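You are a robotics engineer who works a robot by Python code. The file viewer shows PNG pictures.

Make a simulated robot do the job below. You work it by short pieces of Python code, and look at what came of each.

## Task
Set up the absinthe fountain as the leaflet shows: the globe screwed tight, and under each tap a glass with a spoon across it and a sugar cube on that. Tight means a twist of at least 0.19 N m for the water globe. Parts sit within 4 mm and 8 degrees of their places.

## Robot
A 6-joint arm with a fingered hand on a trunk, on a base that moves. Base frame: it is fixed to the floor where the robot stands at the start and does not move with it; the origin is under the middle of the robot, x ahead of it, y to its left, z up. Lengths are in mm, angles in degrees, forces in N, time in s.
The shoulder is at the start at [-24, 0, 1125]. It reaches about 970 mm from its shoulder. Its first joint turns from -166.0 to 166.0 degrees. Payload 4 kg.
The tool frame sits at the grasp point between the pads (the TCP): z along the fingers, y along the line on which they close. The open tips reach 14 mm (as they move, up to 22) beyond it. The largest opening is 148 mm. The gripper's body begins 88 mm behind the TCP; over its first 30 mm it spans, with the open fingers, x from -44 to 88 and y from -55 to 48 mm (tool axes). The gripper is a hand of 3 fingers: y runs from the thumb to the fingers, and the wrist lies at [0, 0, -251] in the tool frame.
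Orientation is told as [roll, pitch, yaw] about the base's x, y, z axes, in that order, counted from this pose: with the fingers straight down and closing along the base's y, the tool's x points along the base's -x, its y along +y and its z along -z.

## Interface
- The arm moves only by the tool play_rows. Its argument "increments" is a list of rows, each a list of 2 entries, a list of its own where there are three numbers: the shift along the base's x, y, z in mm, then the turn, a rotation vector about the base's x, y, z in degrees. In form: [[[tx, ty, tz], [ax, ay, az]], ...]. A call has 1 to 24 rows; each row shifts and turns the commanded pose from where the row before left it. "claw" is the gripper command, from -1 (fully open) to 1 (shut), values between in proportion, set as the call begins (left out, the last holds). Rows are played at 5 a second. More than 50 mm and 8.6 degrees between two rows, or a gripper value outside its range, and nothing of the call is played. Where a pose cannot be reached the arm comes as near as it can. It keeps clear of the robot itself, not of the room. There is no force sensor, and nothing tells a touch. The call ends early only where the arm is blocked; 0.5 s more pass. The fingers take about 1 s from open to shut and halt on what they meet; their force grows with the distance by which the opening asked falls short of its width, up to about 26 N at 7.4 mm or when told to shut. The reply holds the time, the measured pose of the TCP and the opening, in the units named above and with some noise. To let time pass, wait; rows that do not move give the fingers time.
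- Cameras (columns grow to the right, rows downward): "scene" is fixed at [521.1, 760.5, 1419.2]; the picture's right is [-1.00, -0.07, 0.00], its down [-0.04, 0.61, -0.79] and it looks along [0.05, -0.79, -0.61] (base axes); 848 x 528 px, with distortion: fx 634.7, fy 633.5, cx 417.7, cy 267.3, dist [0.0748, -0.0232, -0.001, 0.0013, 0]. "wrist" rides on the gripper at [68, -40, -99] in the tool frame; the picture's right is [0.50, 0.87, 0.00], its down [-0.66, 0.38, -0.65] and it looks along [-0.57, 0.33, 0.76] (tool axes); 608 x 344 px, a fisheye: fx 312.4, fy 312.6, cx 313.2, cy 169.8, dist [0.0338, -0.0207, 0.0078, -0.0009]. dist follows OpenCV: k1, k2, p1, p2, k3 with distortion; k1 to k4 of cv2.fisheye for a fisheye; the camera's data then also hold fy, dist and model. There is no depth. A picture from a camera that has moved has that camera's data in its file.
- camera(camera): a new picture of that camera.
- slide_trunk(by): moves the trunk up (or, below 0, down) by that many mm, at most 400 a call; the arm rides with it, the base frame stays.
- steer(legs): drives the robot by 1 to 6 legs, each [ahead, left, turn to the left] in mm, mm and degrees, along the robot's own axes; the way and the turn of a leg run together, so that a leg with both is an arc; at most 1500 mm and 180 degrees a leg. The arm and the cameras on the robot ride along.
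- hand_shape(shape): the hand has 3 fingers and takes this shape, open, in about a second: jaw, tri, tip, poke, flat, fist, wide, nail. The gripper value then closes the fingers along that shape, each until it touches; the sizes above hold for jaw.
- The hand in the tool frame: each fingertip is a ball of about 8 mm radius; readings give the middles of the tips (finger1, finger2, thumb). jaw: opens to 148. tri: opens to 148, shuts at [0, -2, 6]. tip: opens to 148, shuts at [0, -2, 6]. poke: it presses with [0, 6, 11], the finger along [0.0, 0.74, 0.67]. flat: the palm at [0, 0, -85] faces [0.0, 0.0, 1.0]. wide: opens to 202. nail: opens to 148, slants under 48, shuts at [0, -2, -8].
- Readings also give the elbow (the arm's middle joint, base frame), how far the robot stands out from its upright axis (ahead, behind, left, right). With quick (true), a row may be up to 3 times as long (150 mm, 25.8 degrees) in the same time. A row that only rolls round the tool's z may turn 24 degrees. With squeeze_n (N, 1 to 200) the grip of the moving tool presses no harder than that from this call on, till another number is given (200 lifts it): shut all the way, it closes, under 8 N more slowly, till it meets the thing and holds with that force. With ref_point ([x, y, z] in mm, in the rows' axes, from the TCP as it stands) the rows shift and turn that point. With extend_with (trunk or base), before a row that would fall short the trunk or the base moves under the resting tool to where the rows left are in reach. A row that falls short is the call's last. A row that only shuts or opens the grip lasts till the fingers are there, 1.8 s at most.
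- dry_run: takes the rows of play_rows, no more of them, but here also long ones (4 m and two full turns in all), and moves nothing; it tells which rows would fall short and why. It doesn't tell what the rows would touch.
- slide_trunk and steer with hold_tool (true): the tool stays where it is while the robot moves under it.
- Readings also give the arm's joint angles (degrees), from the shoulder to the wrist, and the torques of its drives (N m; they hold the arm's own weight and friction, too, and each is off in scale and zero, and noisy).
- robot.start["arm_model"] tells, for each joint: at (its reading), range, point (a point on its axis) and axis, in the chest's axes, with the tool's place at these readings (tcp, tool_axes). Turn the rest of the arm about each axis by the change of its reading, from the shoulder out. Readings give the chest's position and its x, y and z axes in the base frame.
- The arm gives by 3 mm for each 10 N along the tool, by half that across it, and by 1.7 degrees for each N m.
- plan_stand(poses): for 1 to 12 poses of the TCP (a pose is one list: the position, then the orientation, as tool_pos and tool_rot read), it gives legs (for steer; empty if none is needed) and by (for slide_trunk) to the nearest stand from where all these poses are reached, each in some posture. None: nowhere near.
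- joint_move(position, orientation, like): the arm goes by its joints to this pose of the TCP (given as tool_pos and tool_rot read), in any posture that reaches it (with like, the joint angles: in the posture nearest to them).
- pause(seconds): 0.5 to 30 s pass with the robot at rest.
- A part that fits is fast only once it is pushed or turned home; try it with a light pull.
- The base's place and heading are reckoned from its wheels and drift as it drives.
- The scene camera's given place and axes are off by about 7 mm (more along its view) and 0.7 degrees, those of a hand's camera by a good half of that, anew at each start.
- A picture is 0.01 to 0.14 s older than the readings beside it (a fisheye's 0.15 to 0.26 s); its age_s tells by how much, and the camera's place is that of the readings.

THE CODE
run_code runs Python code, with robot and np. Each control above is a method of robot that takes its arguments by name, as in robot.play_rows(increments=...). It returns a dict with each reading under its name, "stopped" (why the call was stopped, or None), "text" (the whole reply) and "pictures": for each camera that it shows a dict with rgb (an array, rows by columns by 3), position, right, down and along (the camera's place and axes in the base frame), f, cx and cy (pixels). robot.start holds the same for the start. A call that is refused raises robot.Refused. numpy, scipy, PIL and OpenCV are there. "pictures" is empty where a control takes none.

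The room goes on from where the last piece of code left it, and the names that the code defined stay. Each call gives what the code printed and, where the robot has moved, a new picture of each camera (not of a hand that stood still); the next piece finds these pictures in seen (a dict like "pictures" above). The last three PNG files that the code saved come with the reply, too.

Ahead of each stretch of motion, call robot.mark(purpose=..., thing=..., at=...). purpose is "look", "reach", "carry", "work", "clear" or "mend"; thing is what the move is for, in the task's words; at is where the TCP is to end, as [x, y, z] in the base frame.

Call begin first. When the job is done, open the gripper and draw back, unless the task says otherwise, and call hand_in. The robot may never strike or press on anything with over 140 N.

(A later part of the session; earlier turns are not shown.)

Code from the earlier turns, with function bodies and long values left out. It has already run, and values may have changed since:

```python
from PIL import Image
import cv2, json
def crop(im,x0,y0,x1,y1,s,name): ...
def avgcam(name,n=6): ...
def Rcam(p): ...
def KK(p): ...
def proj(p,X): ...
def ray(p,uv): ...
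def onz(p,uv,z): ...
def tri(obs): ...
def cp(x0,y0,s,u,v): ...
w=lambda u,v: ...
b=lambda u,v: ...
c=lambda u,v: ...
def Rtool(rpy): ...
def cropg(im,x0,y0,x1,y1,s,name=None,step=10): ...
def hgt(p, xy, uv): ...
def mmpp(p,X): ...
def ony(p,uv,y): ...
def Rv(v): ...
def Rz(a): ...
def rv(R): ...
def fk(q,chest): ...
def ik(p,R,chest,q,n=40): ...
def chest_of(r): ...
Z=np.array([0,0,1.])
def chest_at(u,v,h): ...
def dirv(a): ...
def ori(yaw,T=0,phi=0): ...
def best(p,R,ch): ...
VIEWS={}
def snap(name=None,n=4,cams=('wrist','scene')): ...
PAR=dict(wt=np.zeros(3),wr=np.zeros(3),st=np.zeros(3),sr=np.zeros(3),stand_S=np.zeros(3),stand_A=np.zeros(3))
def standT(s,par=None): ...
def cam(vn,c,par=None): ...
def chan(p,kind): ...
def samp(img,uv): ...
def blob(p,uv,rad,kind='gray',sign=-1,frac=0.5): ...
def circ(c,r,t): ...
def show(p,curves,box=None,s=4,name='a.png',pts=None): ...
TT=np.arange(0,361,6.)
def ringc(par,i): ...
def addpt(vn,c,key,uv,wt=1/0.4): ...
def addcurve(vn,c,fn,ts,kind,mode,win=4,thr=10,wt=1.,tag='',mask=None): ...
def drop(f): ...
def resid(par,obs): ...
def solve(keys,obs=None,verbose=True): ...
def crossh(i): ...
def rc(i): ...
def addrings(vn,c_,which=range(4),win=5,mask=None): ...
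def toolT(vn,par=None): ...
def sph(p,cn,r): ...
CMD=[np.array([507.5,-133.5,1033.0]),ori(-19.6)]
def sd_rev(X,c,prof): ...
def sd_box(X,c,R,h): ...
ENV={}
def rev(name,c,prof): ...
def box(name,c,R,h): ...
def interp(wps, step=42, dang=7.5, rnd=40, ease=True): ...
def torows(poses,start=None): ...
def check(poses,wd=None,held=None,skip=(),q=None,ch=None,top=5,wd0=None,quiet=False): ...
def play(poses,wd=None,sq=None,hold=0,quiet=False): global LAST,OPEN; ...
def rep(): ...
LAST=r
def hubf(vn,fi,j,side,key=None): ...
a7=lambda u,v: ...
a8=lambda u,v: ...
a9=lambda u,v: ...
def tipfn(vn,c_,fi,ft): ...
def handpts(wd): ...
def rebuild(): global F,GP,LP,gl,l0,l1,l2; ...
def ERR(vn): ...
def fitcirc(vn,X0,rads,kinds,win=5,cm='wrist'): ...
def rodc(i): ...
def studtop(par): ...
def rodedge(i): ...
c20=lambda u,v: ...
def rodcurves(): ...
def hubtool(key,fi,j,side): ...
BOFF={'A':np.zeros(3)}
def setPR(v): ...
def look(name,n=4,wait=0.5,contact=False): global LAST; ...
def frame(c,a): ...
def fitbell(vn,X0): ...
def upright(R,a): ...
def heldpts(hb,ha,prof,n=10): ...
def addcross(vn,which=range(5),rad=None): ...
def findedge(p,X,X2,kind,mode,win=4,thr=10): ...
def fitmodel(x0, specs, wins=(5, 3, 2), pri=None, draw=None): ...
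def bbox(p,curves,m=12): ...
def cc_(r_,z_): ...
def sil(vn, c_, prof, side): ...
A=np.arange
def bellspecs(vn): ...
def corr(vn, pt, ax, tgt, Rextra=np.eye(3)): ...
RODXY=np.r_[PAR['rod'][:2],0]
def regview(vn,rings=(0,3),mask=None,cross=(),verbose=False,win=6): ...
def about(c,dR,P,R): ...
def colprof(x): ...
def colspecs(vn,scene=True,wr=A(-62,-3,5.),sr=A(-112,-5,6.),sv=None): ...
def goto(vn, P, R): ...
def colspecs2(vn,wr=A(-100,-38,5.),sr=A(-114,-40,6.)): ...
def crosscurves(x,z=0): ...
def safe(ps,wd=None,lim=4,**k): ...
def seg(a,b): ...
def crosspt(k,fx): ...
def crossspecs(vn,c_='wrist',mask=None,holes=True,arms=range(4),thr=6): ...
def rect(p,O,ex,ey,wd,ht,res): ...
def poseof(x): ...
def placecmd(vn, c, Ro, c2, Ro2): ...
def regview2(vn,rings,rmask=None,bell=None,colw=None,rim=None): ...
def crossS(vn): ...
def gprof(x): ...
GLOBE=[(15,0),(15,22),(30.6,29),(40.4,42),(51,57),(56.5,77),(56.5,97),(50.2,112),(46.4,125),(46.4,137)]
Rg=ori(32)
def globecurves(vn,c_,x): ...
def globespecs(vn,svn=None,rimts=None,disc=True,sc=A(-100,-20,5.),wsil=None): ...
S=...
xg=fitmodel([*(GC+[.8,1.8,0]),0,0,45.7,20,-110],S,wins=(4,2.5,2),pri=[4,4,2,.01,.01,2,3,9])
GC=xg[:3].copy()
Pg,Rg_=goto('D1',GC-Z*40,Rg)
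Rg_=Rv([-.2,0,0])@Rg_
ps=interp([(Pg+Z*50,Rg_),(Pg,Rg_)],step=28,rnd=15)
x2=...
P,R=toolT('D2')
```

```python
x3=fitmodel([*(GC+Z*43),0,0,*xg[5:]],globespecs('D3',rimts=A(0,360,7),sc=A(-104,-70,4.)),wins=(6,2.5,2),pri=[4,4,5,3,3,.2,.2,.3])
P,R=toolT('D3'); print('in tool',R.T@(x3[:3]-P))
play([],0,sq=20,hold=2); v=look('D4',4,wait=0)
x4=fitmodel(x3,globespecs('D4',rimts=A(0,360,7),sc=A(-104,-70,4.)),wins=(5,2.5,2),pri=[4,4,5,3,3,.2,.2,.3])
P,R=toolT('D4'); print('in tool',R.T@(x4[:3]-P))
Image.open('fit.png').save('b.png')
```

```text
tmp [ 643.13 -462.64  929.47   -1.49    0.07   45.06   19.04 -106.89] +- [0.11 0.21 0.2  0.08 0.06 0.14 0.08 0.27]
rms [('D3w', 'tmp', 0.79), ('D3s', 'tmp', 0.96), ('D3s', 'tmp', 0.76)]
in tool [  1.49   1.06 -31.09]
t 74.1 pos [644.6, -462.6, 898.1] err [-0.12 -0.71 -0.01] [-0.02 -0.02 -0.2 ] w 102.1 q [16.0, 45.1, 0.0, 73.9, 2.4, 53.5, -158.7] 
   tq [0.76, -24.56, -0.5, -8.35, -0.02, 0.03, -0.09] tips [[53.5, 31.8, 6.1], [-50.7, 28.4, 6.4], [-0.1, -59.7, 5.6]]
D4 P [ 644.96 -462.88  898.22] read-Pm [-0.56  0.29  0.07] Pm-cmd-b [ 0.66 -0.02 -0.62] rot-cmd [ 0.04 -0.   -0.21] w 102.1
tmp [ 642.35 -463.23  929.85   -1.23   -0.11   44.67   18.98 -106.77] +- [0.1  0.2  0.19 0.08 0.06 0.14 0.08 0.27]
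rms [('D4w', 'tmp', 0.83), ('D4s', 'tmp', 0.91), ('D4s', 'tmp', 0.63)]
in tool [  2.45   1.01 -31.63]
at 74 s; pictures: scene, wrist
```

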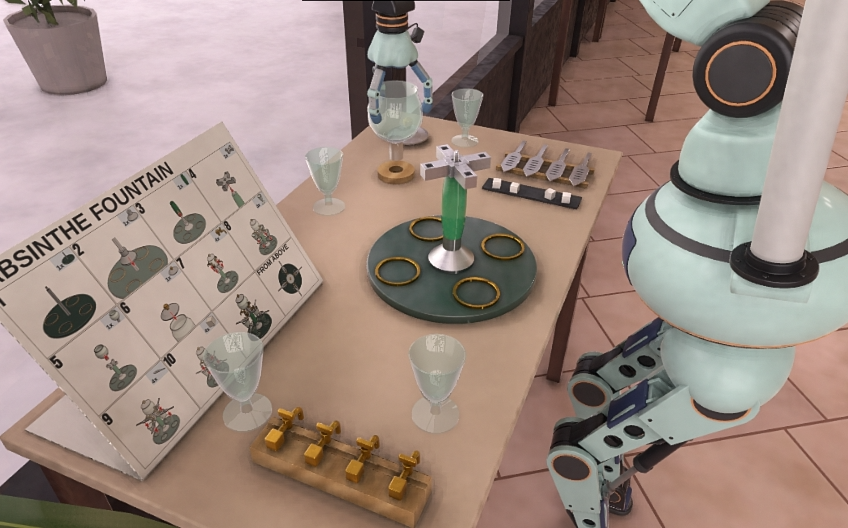

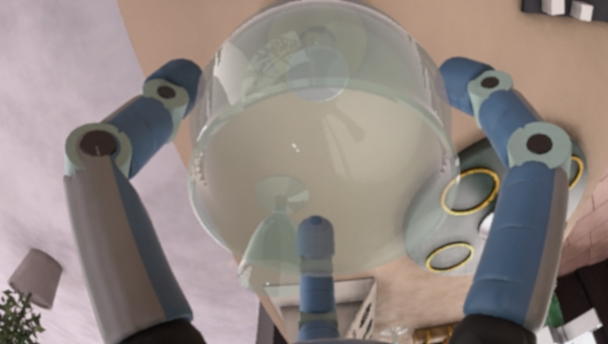

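```python
v=look('D5',4,wait=1.0)
def shift(v1,v2,bx,c_='wrist'):
    A_=VIEWS[v1][c_]['f32'][bx[1]:bx[3],bx[0]:bx[2]].mean(2).astype(np.float32);B_=VIEWS[v2][c_]['f32'][bx[1]:bx[3],bx[0]:bx[2]].mean(2).astype(np.float32)
    M=np.eye(2,3,dtype=np.float32); cc,M=cv2.findTransformECC(A_,B_,M,cv2.MOTION_TRANSLATION,(3,100,1e-6),None,3); return M[:,2],round(cc,3)
print(shift('D4','D5',(200,70,290,130)),shift('D4','D5',(350,70,440,130)),shift('D3','D4',(200,70,290,130)),shift('D3','D4',(350,70,440,130)),LAST['fingertips'],LAST['joint torques'])
p=cam('D5','scene'); x=x4.copy(); f=frame(x[:3],x[3:5])
show(p,[f(45.5,0,TT),f(14.5,-149,TT),f(19,-107,TT)],[355,60,440,195],8,'a.png')
```

```text
D5 P [ 644.96 -462.85  898.18] read-Pm [-0.56  0.24  0.02] Pm-cmd-b [ 0.66  0.03 -0.67] rot-cmd [ 0.03 -0.   -0.21] w 101.8
(array([ 0.57, -0.72], dtype=float32), 0.858) (array([ 0.82, -0.62], dtype=float32), 0.92) (array([ 0.14, -0.4 ], dtype=float32), 0.845) (array([ 0.45, -1.33], dtype=float32), 0.993) [[53.5, 31.8, 6.1], [-49.2, 27.9, 5.5], [-0.1, -59.7, 5.6]] [0.74, -24.35, -0.08, -8.58, -0.02, 0.08, -0.12]
at 75 s; pictures: scene, wrist, a.png
```

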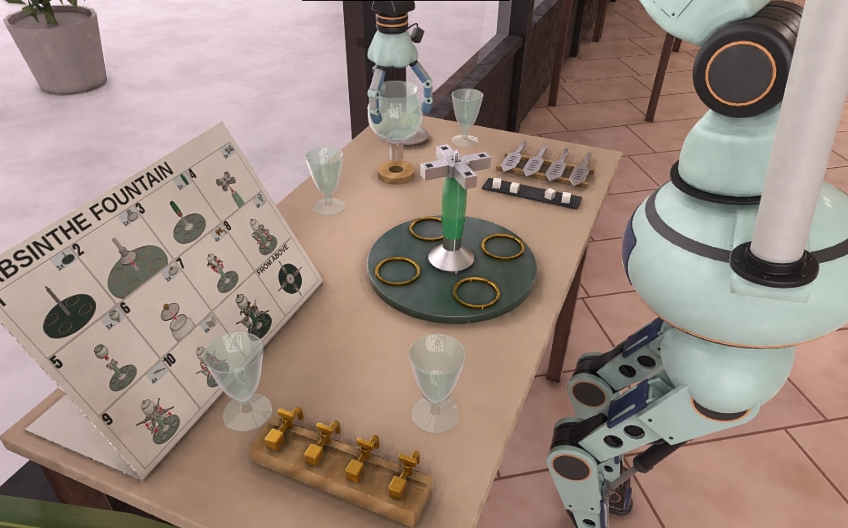

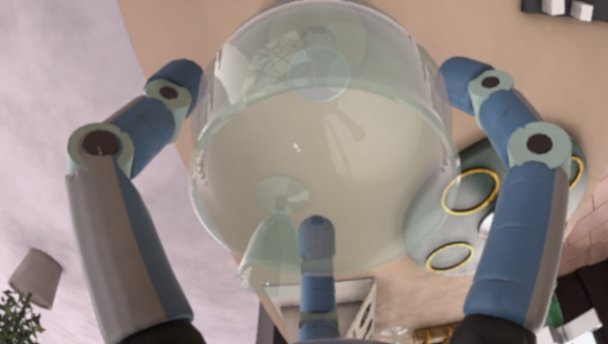

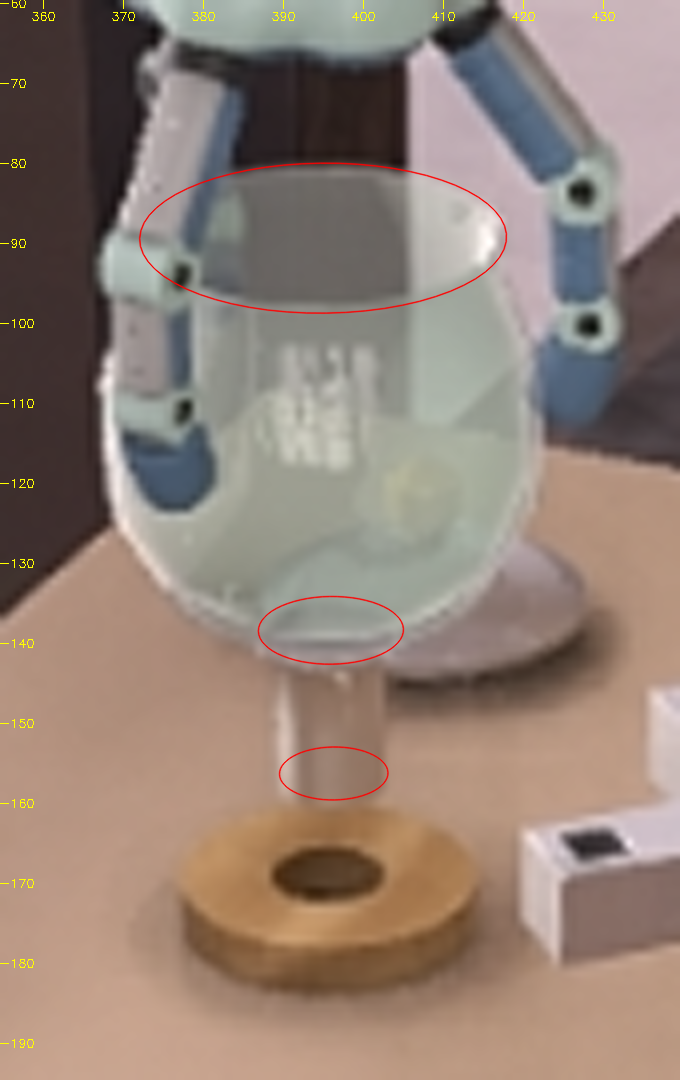

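```python
x5=fitmodel(x4,globespecs('D5',rimts=A(0,360,7),sc=A(-104,-70,4.)),wins=(4,2.5,2),pri=[4,4,5,3,3,.2,.2,.3])
GH=149.5; GLOBE2=[(14.7,0),(14.7,34)]+[(r_,z_+12.5) for r_,z_ in GLOBE[2:]]
P,R=toolT('D5'); axw=Rv([x5[3],x5[4],0])@Z; hb=R.T@(x5[:3]-axw*GH-P); ha=R.T@axw; print(hb,ha)
R1=upright(ori(66),ha); P1=RODXY+Z*974-R1@hb-BOFF['A']
del ENV['globe']
ps=interp([([630,-420,1020],Rz(10)@CMD[1]),(P1+[35,-85,18],Rz(-7)@R1),(P1,R1)],step=36,rnd=100)
safe(ps,103,wd0=103,held=heldpts(hb,ha,GLOBE2))
play(ps); v=look('D6',4)
P,R=toolT('D6'); a_=R@ha; t0=P+R@hb+a_*GH
pp=regview2('D6',[0,1,2,3],lambda uv:(np.abs(uv[:,0]-318)>60)&(uv[:,1]<55),rim=lambda uv:(uv[:,1]<50))
def stemspecs(vn):
    return [(vn,'scene',sil(vn,'scene',[(14.7,-160),(14.7,-100)],sd),A(-146,-124,3.),'rgb',0,4,None) for sd in(1,-1)]+[(vn,'scene',cc_(14.7,lambda x:x[8]),A(30,155,12),'rgb',0,4,None)]
x6=fitmodel([*t0,0,0,45,19,-107,-GH],globespecs('D6',rimts=A(0,360,7),sc=A(-104,-66,4.))+stemspecs('D6'),wins=(6,3,2),pri=[4,4,5,3,3,.3,.2,.5,2],draw=rodcurves()[:2])
ax=Rv([x6[3],x6[4],0])@Z; print('bottom',x6[:3]+ax*x6[8],'rod',PAR['rod'][:2],'in tool',toolT('D6')[1].T@(x6[:3]-toolT('D6')[0]))
Image.open('fit.png').copy().save('b.png')
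```

```text
tmp [ 642.17 -463.55  929.95   -1.04    0.14   44.55   18.92 -106.47] +- [0.11 0.2  0.19 0.08 0.06 0.14 0.08 0.27]
rms [('D5w', 'tmp', 0.83), ('D5w', 'tmp', 0.54), ('D5s', 'tmp', 0.95), ('D5s', 'tmp', 0.6)]
[  4.31  -0.94 117.71] [-0.01  0.01 -1.  ]
n 14 ikerr 0.0 qend [ -15.   -2.    0.  117.   -1.   58. -160.] maxdq [5. 4. 0. 5. 1. 2. 2.] min|J6| 54.0
  clear [('rod', (11.5, 12, 72)), ('crossA', (25.5, 13, 69)), ('crossB', (25.5, 13, 71)), ('col', (44.9, 13, 68)), ('stand', (46.8, 0, 72))]
t 78.4 pos [519.5, -136.2, 1092.5] err [ 0.03 -0.39  1.28] [ 0.21 -0.06 -0.2 ] w 102.1 q [-15.2, -2.4, 0.0, 117.1, -1.3, 58.3, -159.7] 
   tq [0.01, -12.18, -0.46, -8.78, 0.06, 0.13, -0.15] tips [[54.5, 33.0, 6.0], [-49.2, 28.9, 6.2], [-0.3, -58.7, 5.8]]
D6 P [ 519.5  -136.57 1092.65] read-Pm [-0.3  -0.12 -0.34] Pm-cmd-b [0.35 0.32 1.28] rot-cmd [ 0.29  0.11 -0.23] w 102.1
e_D6 [ 0.73 -0.01  0.19  0.   -0.08 -0.01] +- [0.35 0.41 0.43 0.06 0.05 0.06]
rms [('D6w', 'ring0', 0.48)]
tmp [ 518.63 -139.21 1124.49    0.16    0.51   45.05   18.93 -105.84 -152.21] +- [0.07 0.23 0.19 0.1  0.05 0.14 0.09 0.37 0.39]
rms [('D6w', 'tmp', 0.74), ('D6w', 'tmp', 0.89), ('D6s', 'tmp', 0.66), ('D6s', 'tmp', 0.64)]
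bottom [ 517.28 -138.77  972.29] rod [ 517.59 -139.47] in tool [  2.59   0.83 -31.68]
at 79 s; pictures: scene, wrist, fit.png, b.png
```

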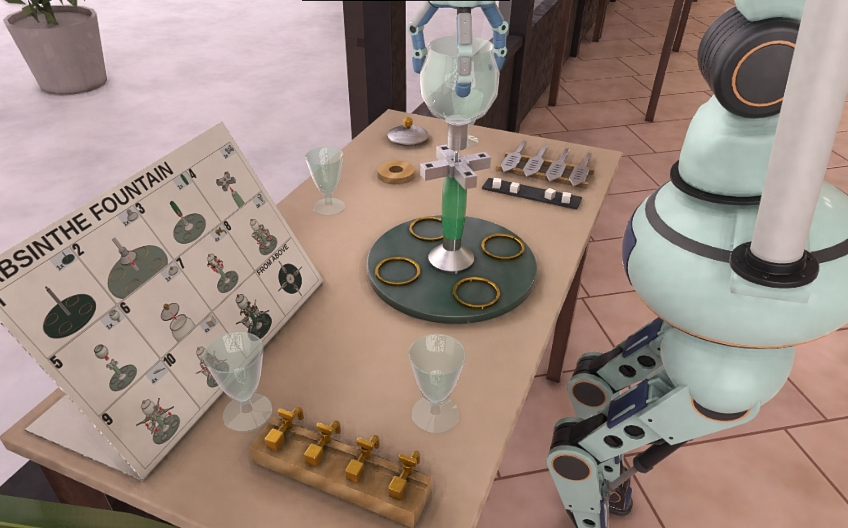

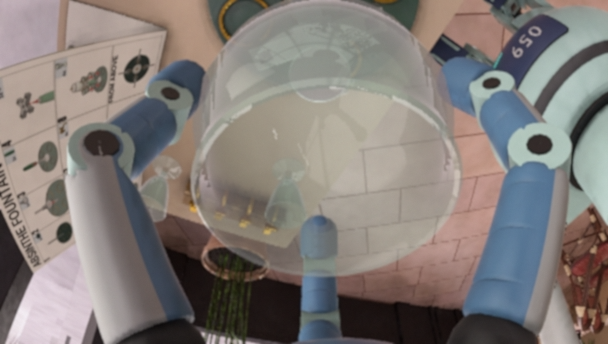

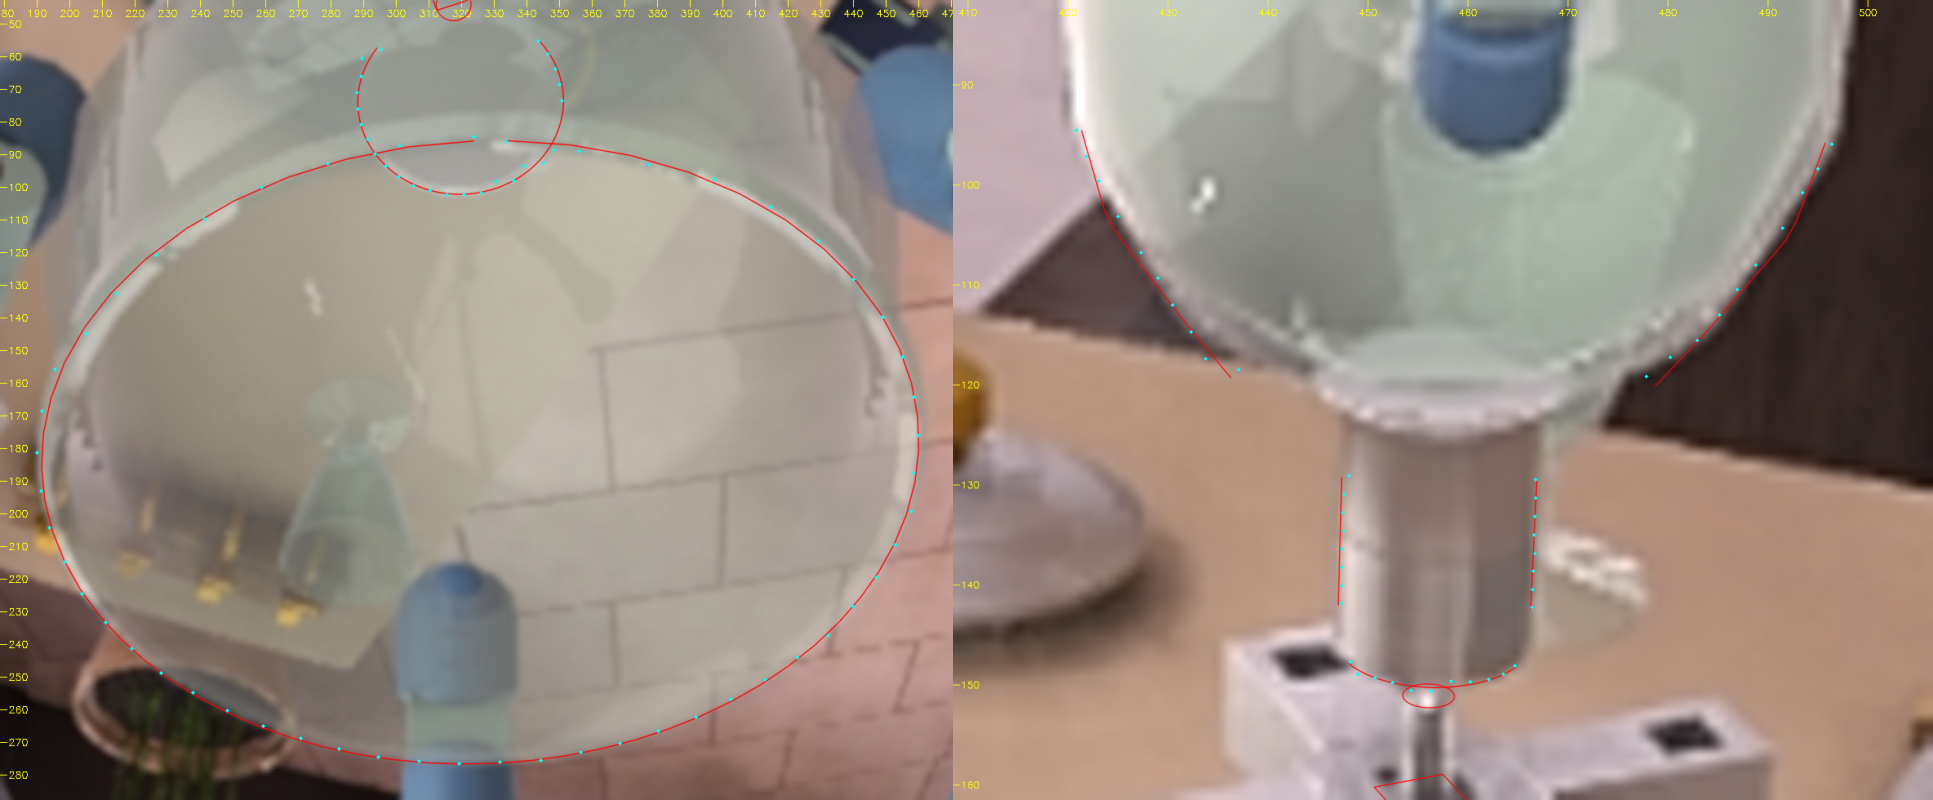

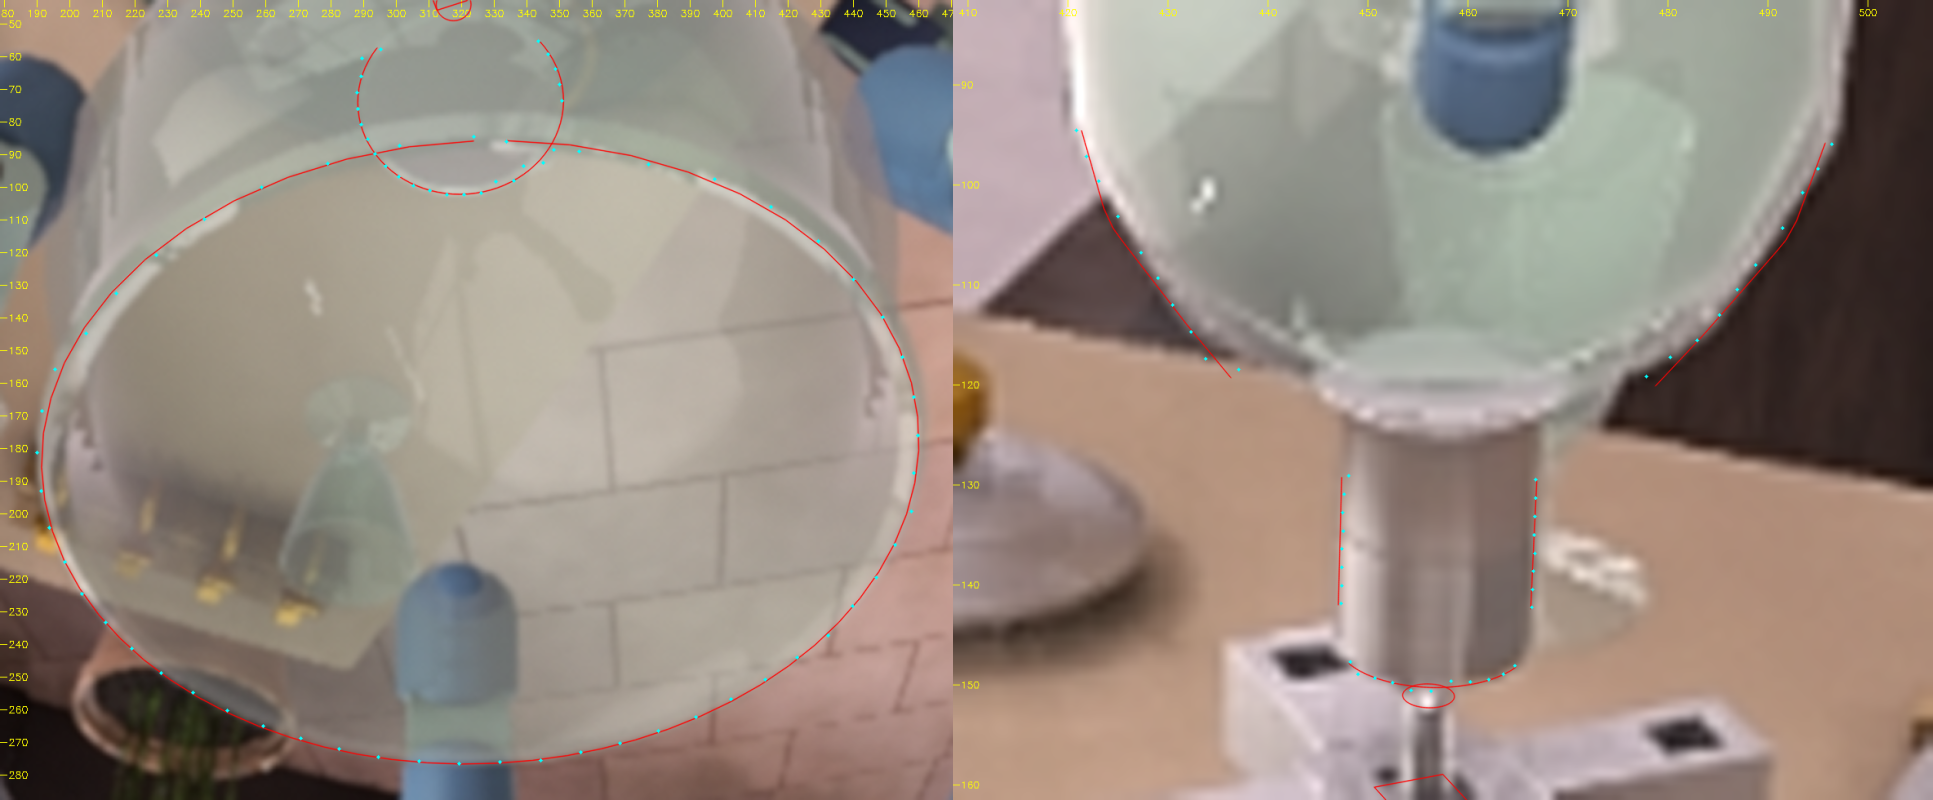

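```python
def gspecs2(vn,stem=True,far=A(195,345,8.),sc=A(-104,-66,4.)):
    p=cam(vn,'wrist'); az=np.degrees(np.arctan2(*(p['position']-toolT(vn)[0])[1::-1]))
    S=[(vn,'wrist',cc_(lambda x:x[5],0),az+A(70,291,8.),'rgb',0,3,None),(vn,'wrist',cc_(lambda x:x[9],0),az+A(-50,51,6.),'rgb',0,3,None),(vn,'wrist',cc_(lambda x:x[6],lambda x:x[7]),A(az+50,az+311,10),'rgb',0,3,None)]
    S+=[(vn,'scene',sil(vn,'scene',np.array(GLOBE)-[0,137],sd),sc,'rgb',0,5,None) for sd in(1,-1)]
    if far is not None: S.append((vn,'scene',cc_(lambda x:x[5],0),far,'rgb',0,5,None))
    return S+(stemspecs(vn) if stem else [])
ims=[]
for k in ('D2','D6'): ims.append(cropg(cam(k,'wrist')['rgb'],240,40,400,130,8))
Image.fromarray(np.vstack(ims)).save('a.png')
xa=fitmodel([*GC,0,0,45.6,19,-107,-GH,43.5],gspecs2('D2',False,A(235,320,8.)),wins=(4,2.5,2),pri=[1,1,1,.01,.01,2,.3,3,.01,2])
cropg(cam('D6','scene')['rgb'],405,10,520,165,8,'b.png')
```

```text
tmp [ 643.67 -463.09  890.07    0.     -0.     45.43   18.86 -106.08 -149.5    42.95] +- [0.11 0.23 0.2  0.01 0.01 0.17 0.1  0.44 0.01 0.16]
rms [('D2w', 'tmp', 0.68), ('D2s', 'tmp', 0.67), ('D2s', 'tmp', 0.46), ('D2s', 'tmp', 0.51)]
at 79 s; pictures: a.png, fit.png, b.png
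```

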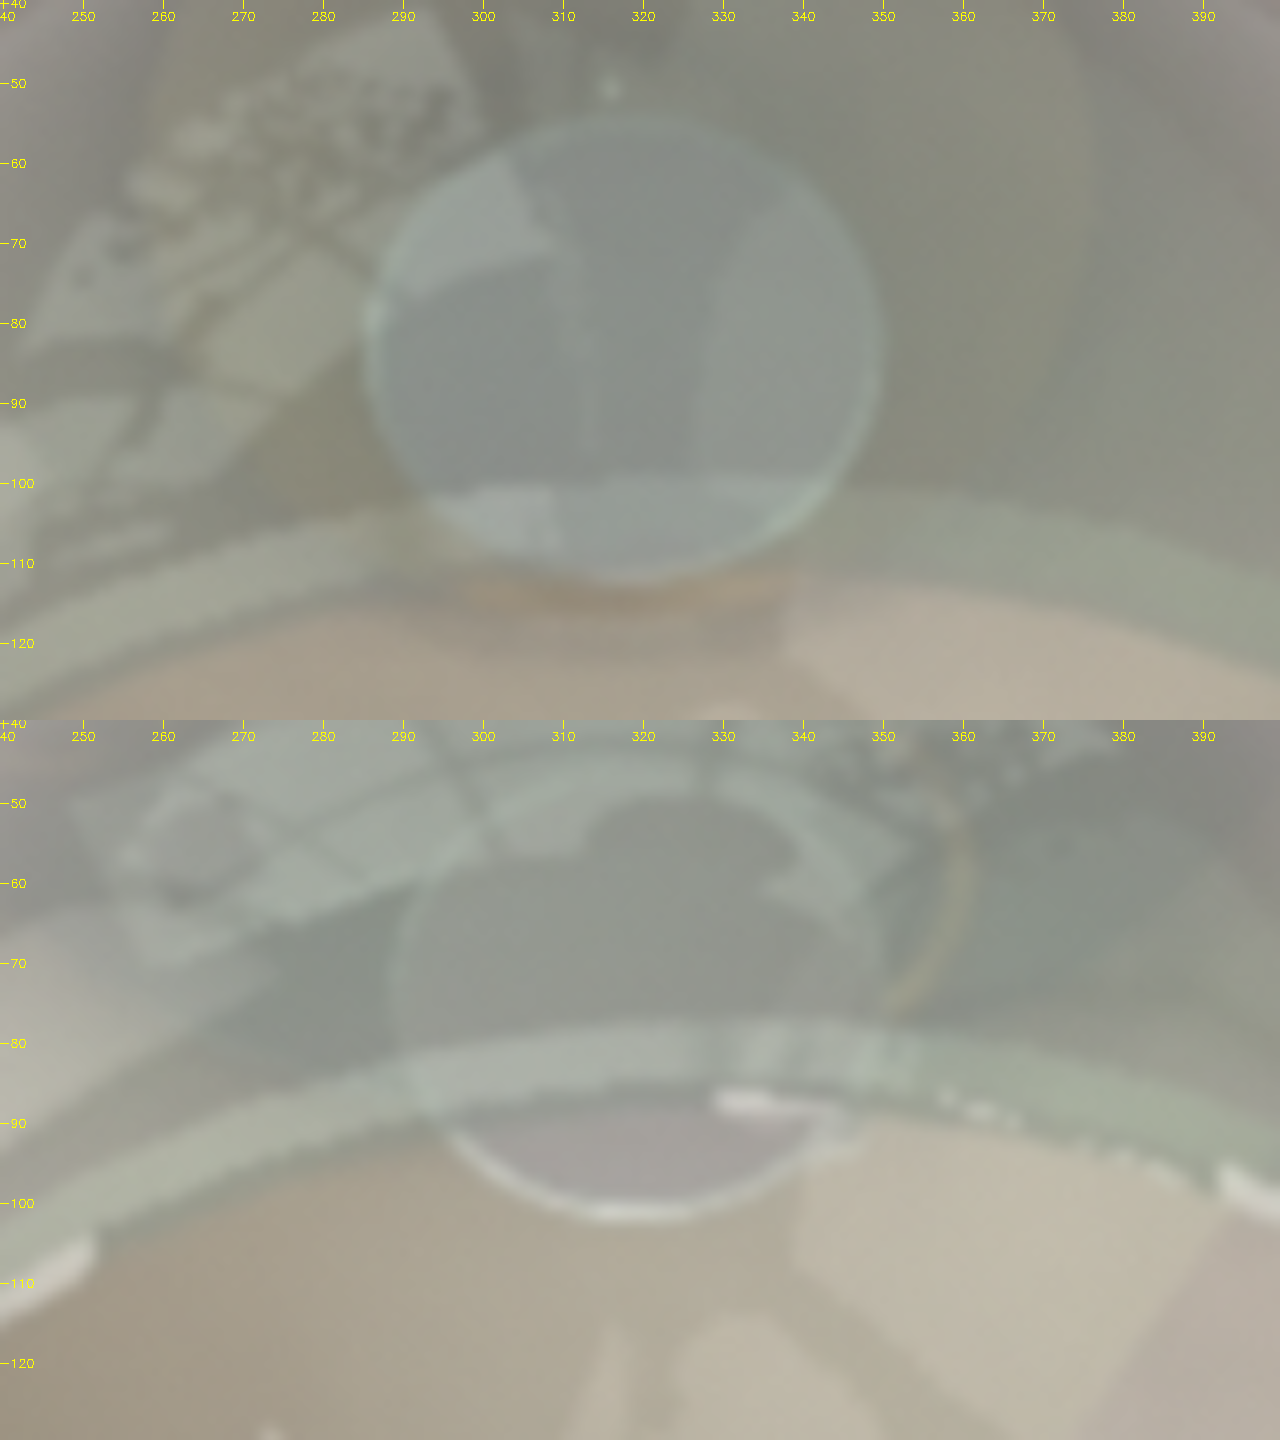

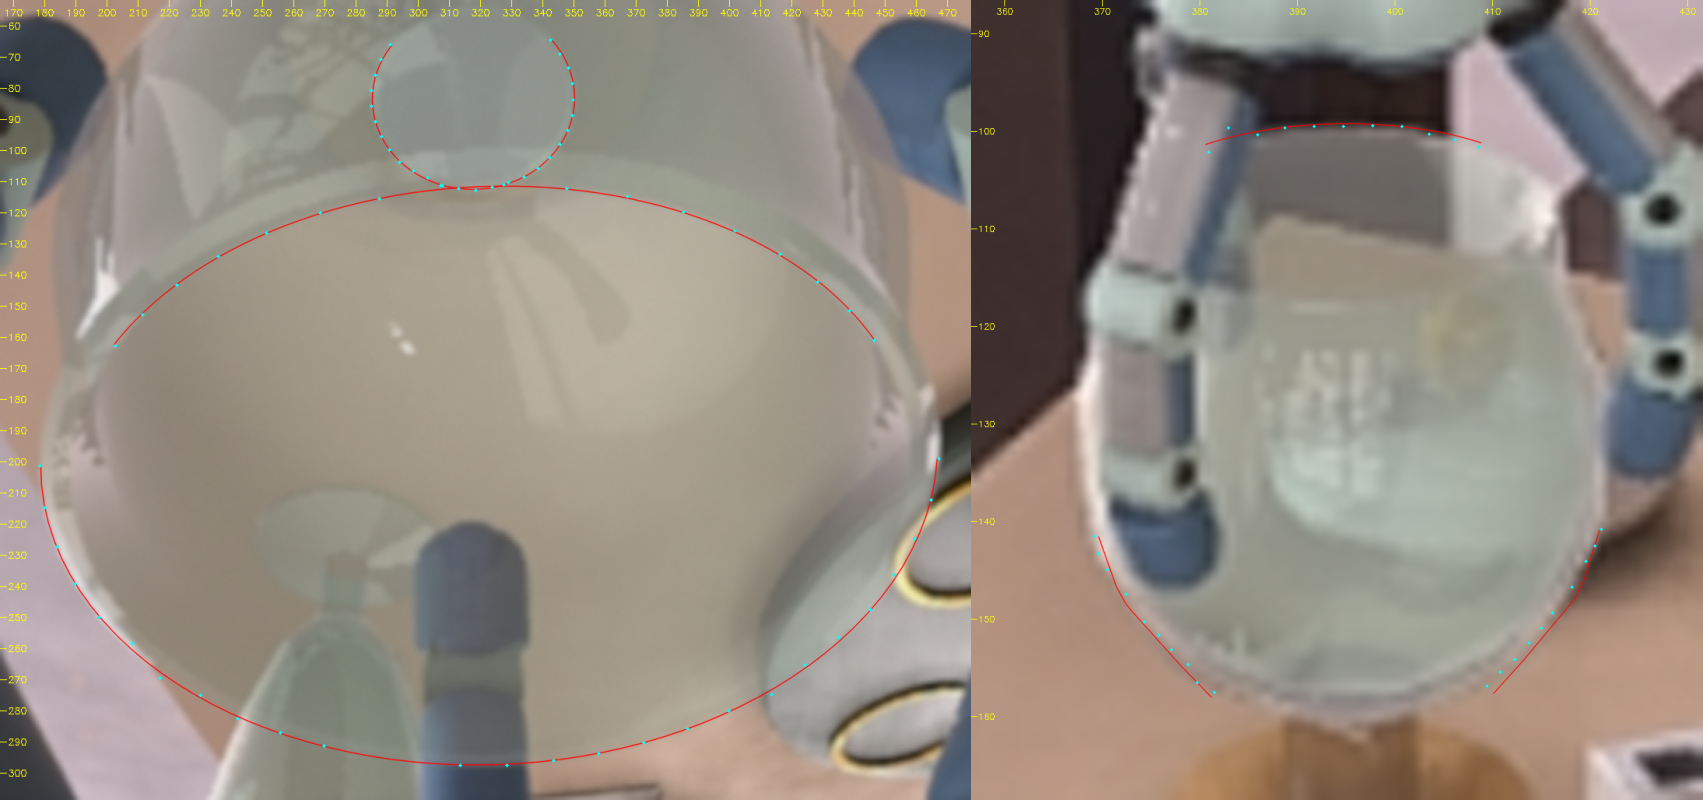

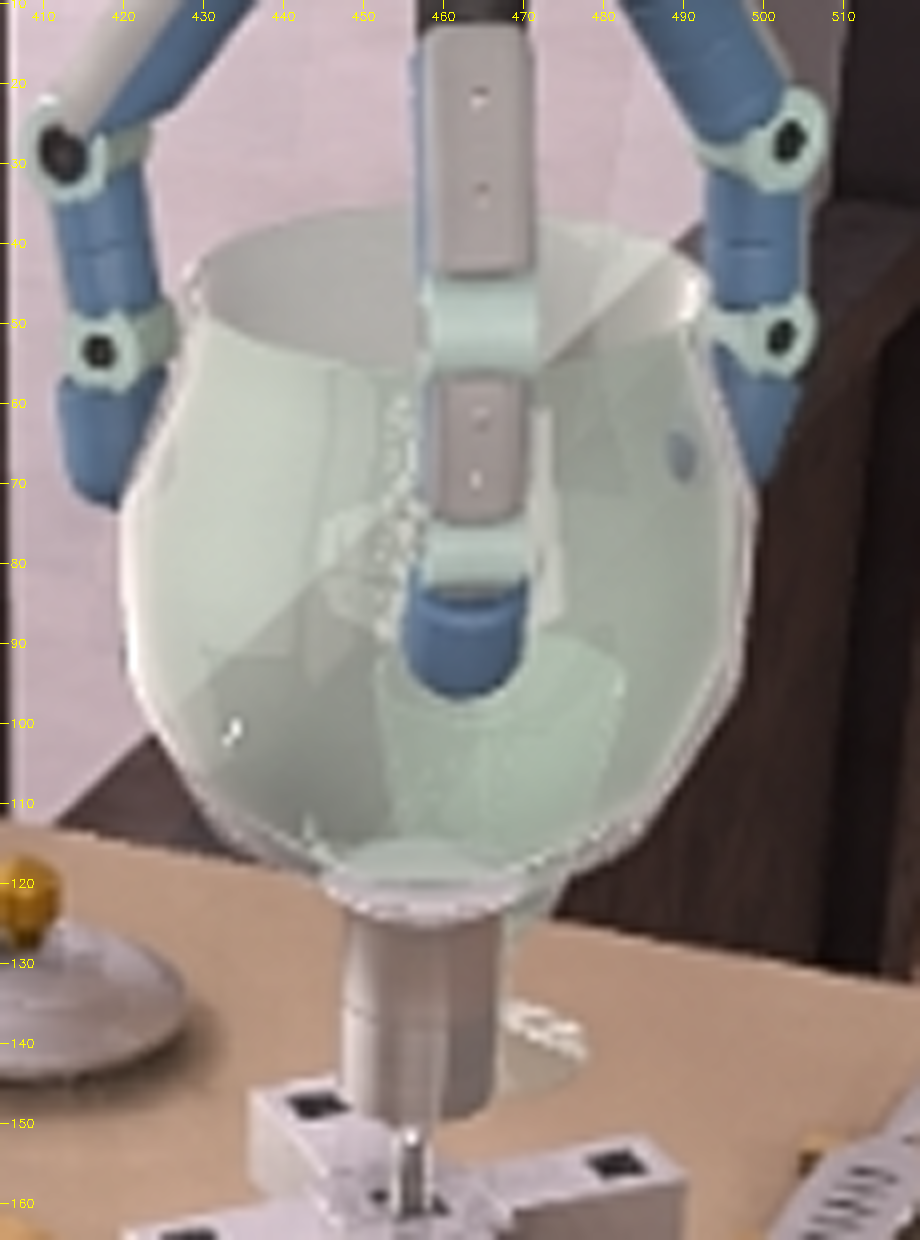

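```python
def gspecs3(vn,far=np.r_[A(200,255,8.),A(290,335,8.)]): return gspecs2(vn,True,far)+[(vn,'scene',cc_(lambda x:x[6],lambda x:x[7]),A(225,320,12.),'rgb',0,3,None)]
x6=fitmodel([*x6[:3],0,0.5,*xa[5:8],-151,xa[9]],gspecs3('D6'),wins=(3,2.5,2),pri=[4,4,5,3,3,.05,.05,.1,2,.05],draw=rodcurves()[:2])
ax=Rv([x6[3],x6[4],0])@Z; print('bottom',x6[:3]+ax*x6[8],'disc',x6[:3]+ax*x6[7],'rod',PAR['rod'][:2])
```

```text
tmp [ 518.53 -140.07 1124.01    1.      0.48   45.44   18.84 -106.22 -151.3    42.95] +- [0.06 0.07 0.08 0.06 0.05 0.05 0.04 0.09 0.3  0.05]
rms [('D6w', 'tmp', 0.53), ('D6w', 'tmp', 0.75), ('D6w', 'tmp', 0.72), ('D6s', 'tmp', 0.65), ('D6s', 'tmp', 0.64), ('D6s', 'tmp', 0.93)]
bottom [ 517.25 -137.42  972.74] disc [ 517.63 -138.21 1017.81] rod [ 517.59 -139.47]
at 79 s; pictures: fit.png
```

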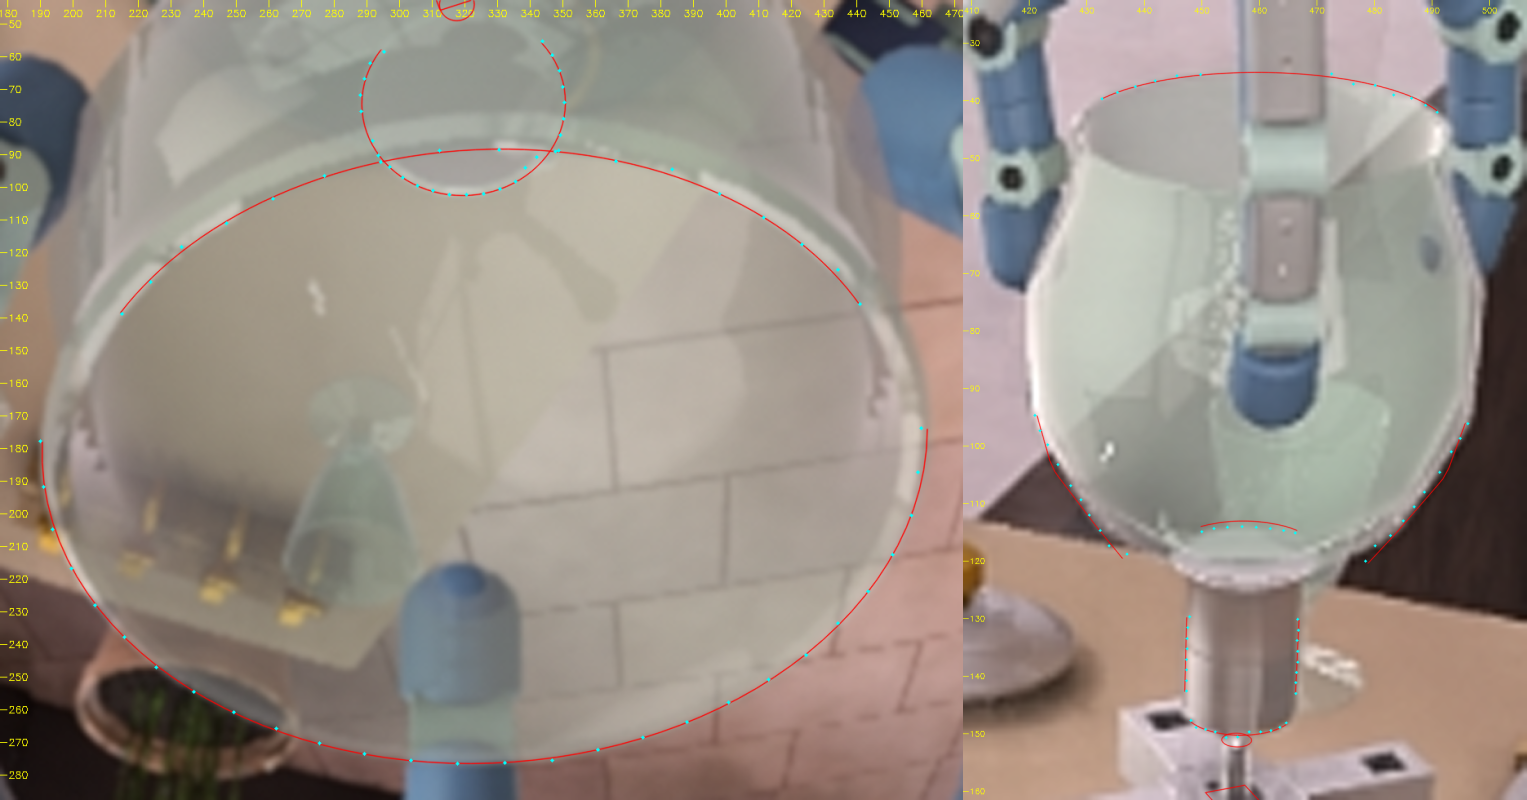

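```python
botc=np.array([517.25,-137.7,972.7]); ax=x6[:3]-botc; ax/=np.linalg.norm(ax)
P2,R2=corr('D6',botc,ax,RODXY+Z*967)
play([(P2+Z*2,R2),(P2,R2),(P2-Z*2,R2),(P2-Z*4,R2),(P2-Z*6.5,R2)]); v=look('D7',4,contact=True)
pp=regview2('D7',[0,1,2,3],lambda uv:(np.abs(uv[:,0]-318)>60)&(uv[:,1]<55),rim=lambda uv:(uv[:,1]<50))
def fitglobe(vn,z,wins=(5,2.5,2)):
    x=fitmodel([*RODXY[:2],z,0,0,*xa[5:8],-151.3,xa[9]],gspecs2(vn,True,None),wins=wins,pri=[4,4,5,3,3,.05,.05,.1,.2,.05],draw=rodcurves()[:2])
    ax=Rv([x[3],x[4],0])@Z; P,R=toolT(vn); print('bottom',x[:3]+ax*x[8],'in tool',R.T@(x[:3]-P),'tq',LAST['joint torques']); return x
x7=fitglobe('D7',1112.5)
```

```text
t 80.4 pos [520.6, -136.0, 1080.2] err [ 1.8  -0.3   1.19] [ 0.1  -0.11 -0.1 ] w 102.5 q [-15.7, -1.8, 0.0, 118.9, -2.5, 55.5, -158.5] 
   tq [-0.39, -12.02, -0.32, -8.67, 0.08, -0.08, -0.1] tips [[54.5, 33.0, 6.0], [-49.2, 28.9, 6.2], [-0.3, -58.7, 5.8]]
D7 P [ 520.04 -136.26 1079.74] read-Pm [0.56 0.26 0.46] Pm-cmd-b [1.46 0.42 0.19] rot-cmd [ 0.09 -0.02 -0.18] w 102.4
e_D7 [ 0.18 -0.15  0.08 -0.01 -0.02 -0.01] +- [0.34 0.36 0.43 0.05 0.05 0.06]
rms []
tmp [ 518.18 -139.32 1111.05   -0.19    0.02   45.44   18.85 -106.09 -151.54   42.93] +- [0.06 0.08 0.08 0.06 0.05 0.05 0.04 0.1  0.17 0.05]
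rms [('D7w', 'tmp', 0.68), ('D7w', 'tmp', 1.03), ('D7w', 'tmp', 0.67), ('D7s', 'tmp', 0.64), ('D7s', 'tmp', 0.77), ('D7s', 'tmp', 0.69), ('D7s', 'tmp', 0.57)]
bottom [ 518.14 -139.83  959.5 ] in tool [  3.46   0.58 -31.23] tq [-0.7, -12.23, -0.49, -8.75, 0.08, 0.01, -0.07]
at 81 s; pictures: scene, wrist, fit.png
```

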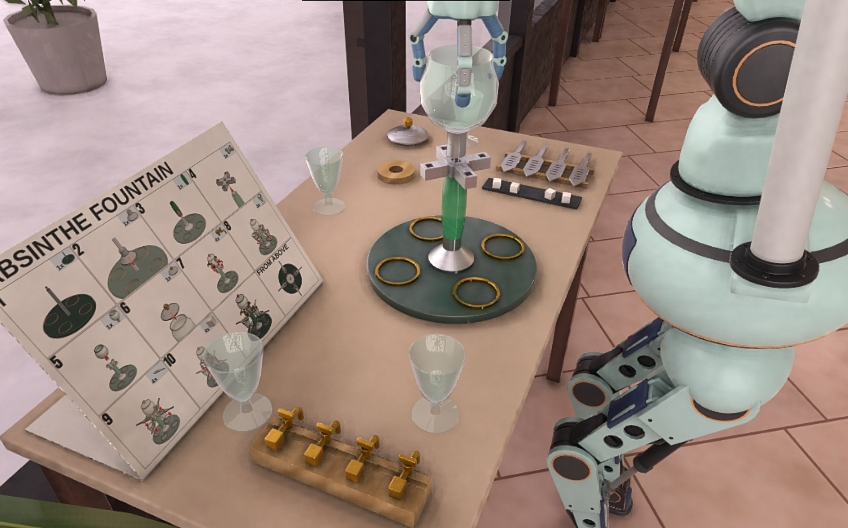

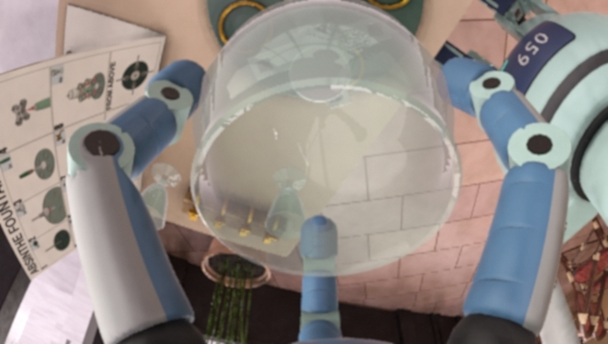

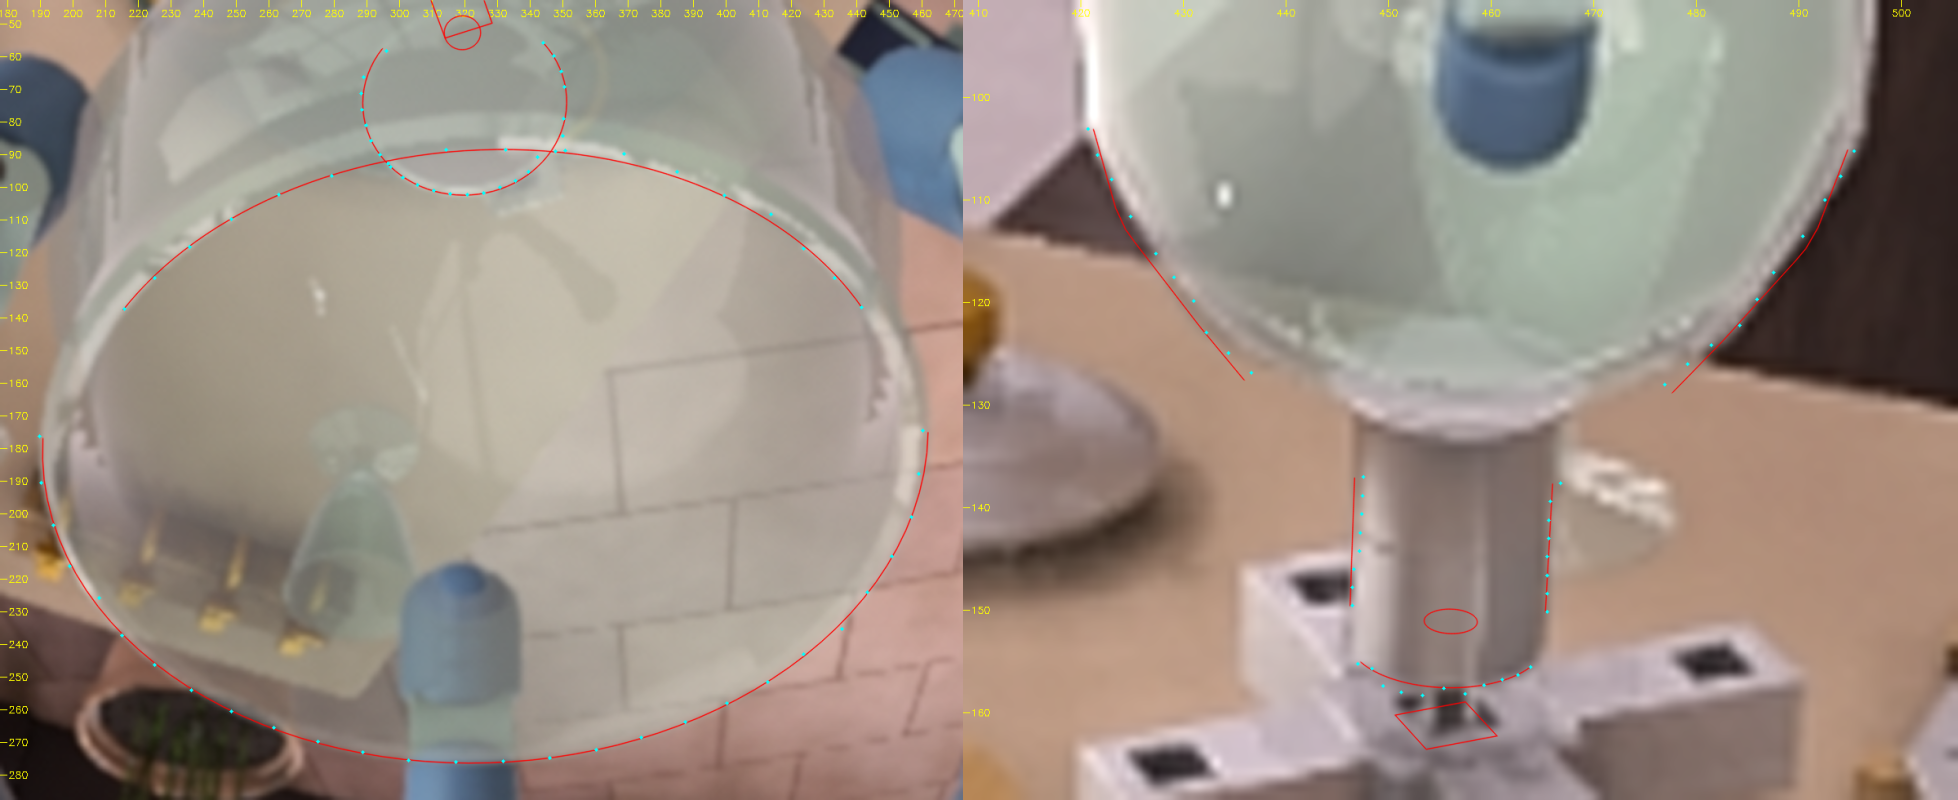

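```python
P2,R2=CMD; P2=P2+[-.4,.2,0]
for dz in (3.5,6.5,9.5,12.5):
    r=play([(P2-Z*dz,R2)],quiet=True); e=r['tool_pos'][2]-CMD[0][2]; print(dz,r['tool_pos'],round(e,2),r['joint torques'])
    if r['joint torques'][3]>-7.0 or e>2.6: break
v=look('D8',4,contact=True)
pp=regview2('D8',[0,1,2,3],lambda uv:(np.abs(uv[:,0]-318)>60)&(uv[:,1]<55),rim=lambda uv:(uv[:,1]<50))
x8=fitglobe('D8',toolT('D8')[0][2]+31.5)
```

```text
3.5 [520.2, -136.4, 1075.9] 0.39 [-0.79, -11.39, -0.51, -8.23, -0.04, -0.08, -0.05]
6.5 [520.0, -137.0, 1074.3] 1.79 [-0.32, -11.56, -0.48, -9.07, -0.02, -0.12, -0.07]
9.5 [518.2, -135.8, 1071.3] 1.79 [-0.76, -10.84, -0.38, -7.81, 0.11, -0.39, -0.14]
12.5 [518.2, -135.8, 1070.9] 4.39 [-0.72, -7.68, 0.06, -5.71, 0.0, -0.02, -0.07]
D8 P [ 518.14 -136.11 1070.82] read-Pm [0.06 0.31 0.08] Pm-cmd-b [-0.04  0.38  3.78] rot-cmd [ 0.14 -0.1  -0.14] w 102.6
e_D8 [ 0.86 -0.47  0.17 -0.04 -0.09 -0.01] +- [0.34 0.35 0.42 0.05 0.05 0.06]
rms [('D8w', 'ring0', 0.55)]
tmp [ 516.82 -139.68 1102.96    0.09   -0.02   45.41   18.81 -106.07 -151.37   42.93] +- [0.07 0.08 0.08 0.06 0.06 0.05 0.04 0.1  0.17 0.05]
rms [('D8w', 'tmp', 0.61), ('D8w', 'tmp', 1.32), ('D8w', 'tmp', 0.67), ('D8s', 'tmp', 0.88), ('D8s', 'tmp', 0.83), ('D8s', 'tmp', 0.54), ('D8s', 'tmp', 0.48)]
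bottom [ 516.87 -139.45  951.58] in tool [  3.66   0.56 -31.97] tq [-0.26, -7.75, -0.56, -5.82, 0.01, -0.13, -0.1]
at 84 s; pictures: scene, wrist, fit.png
```

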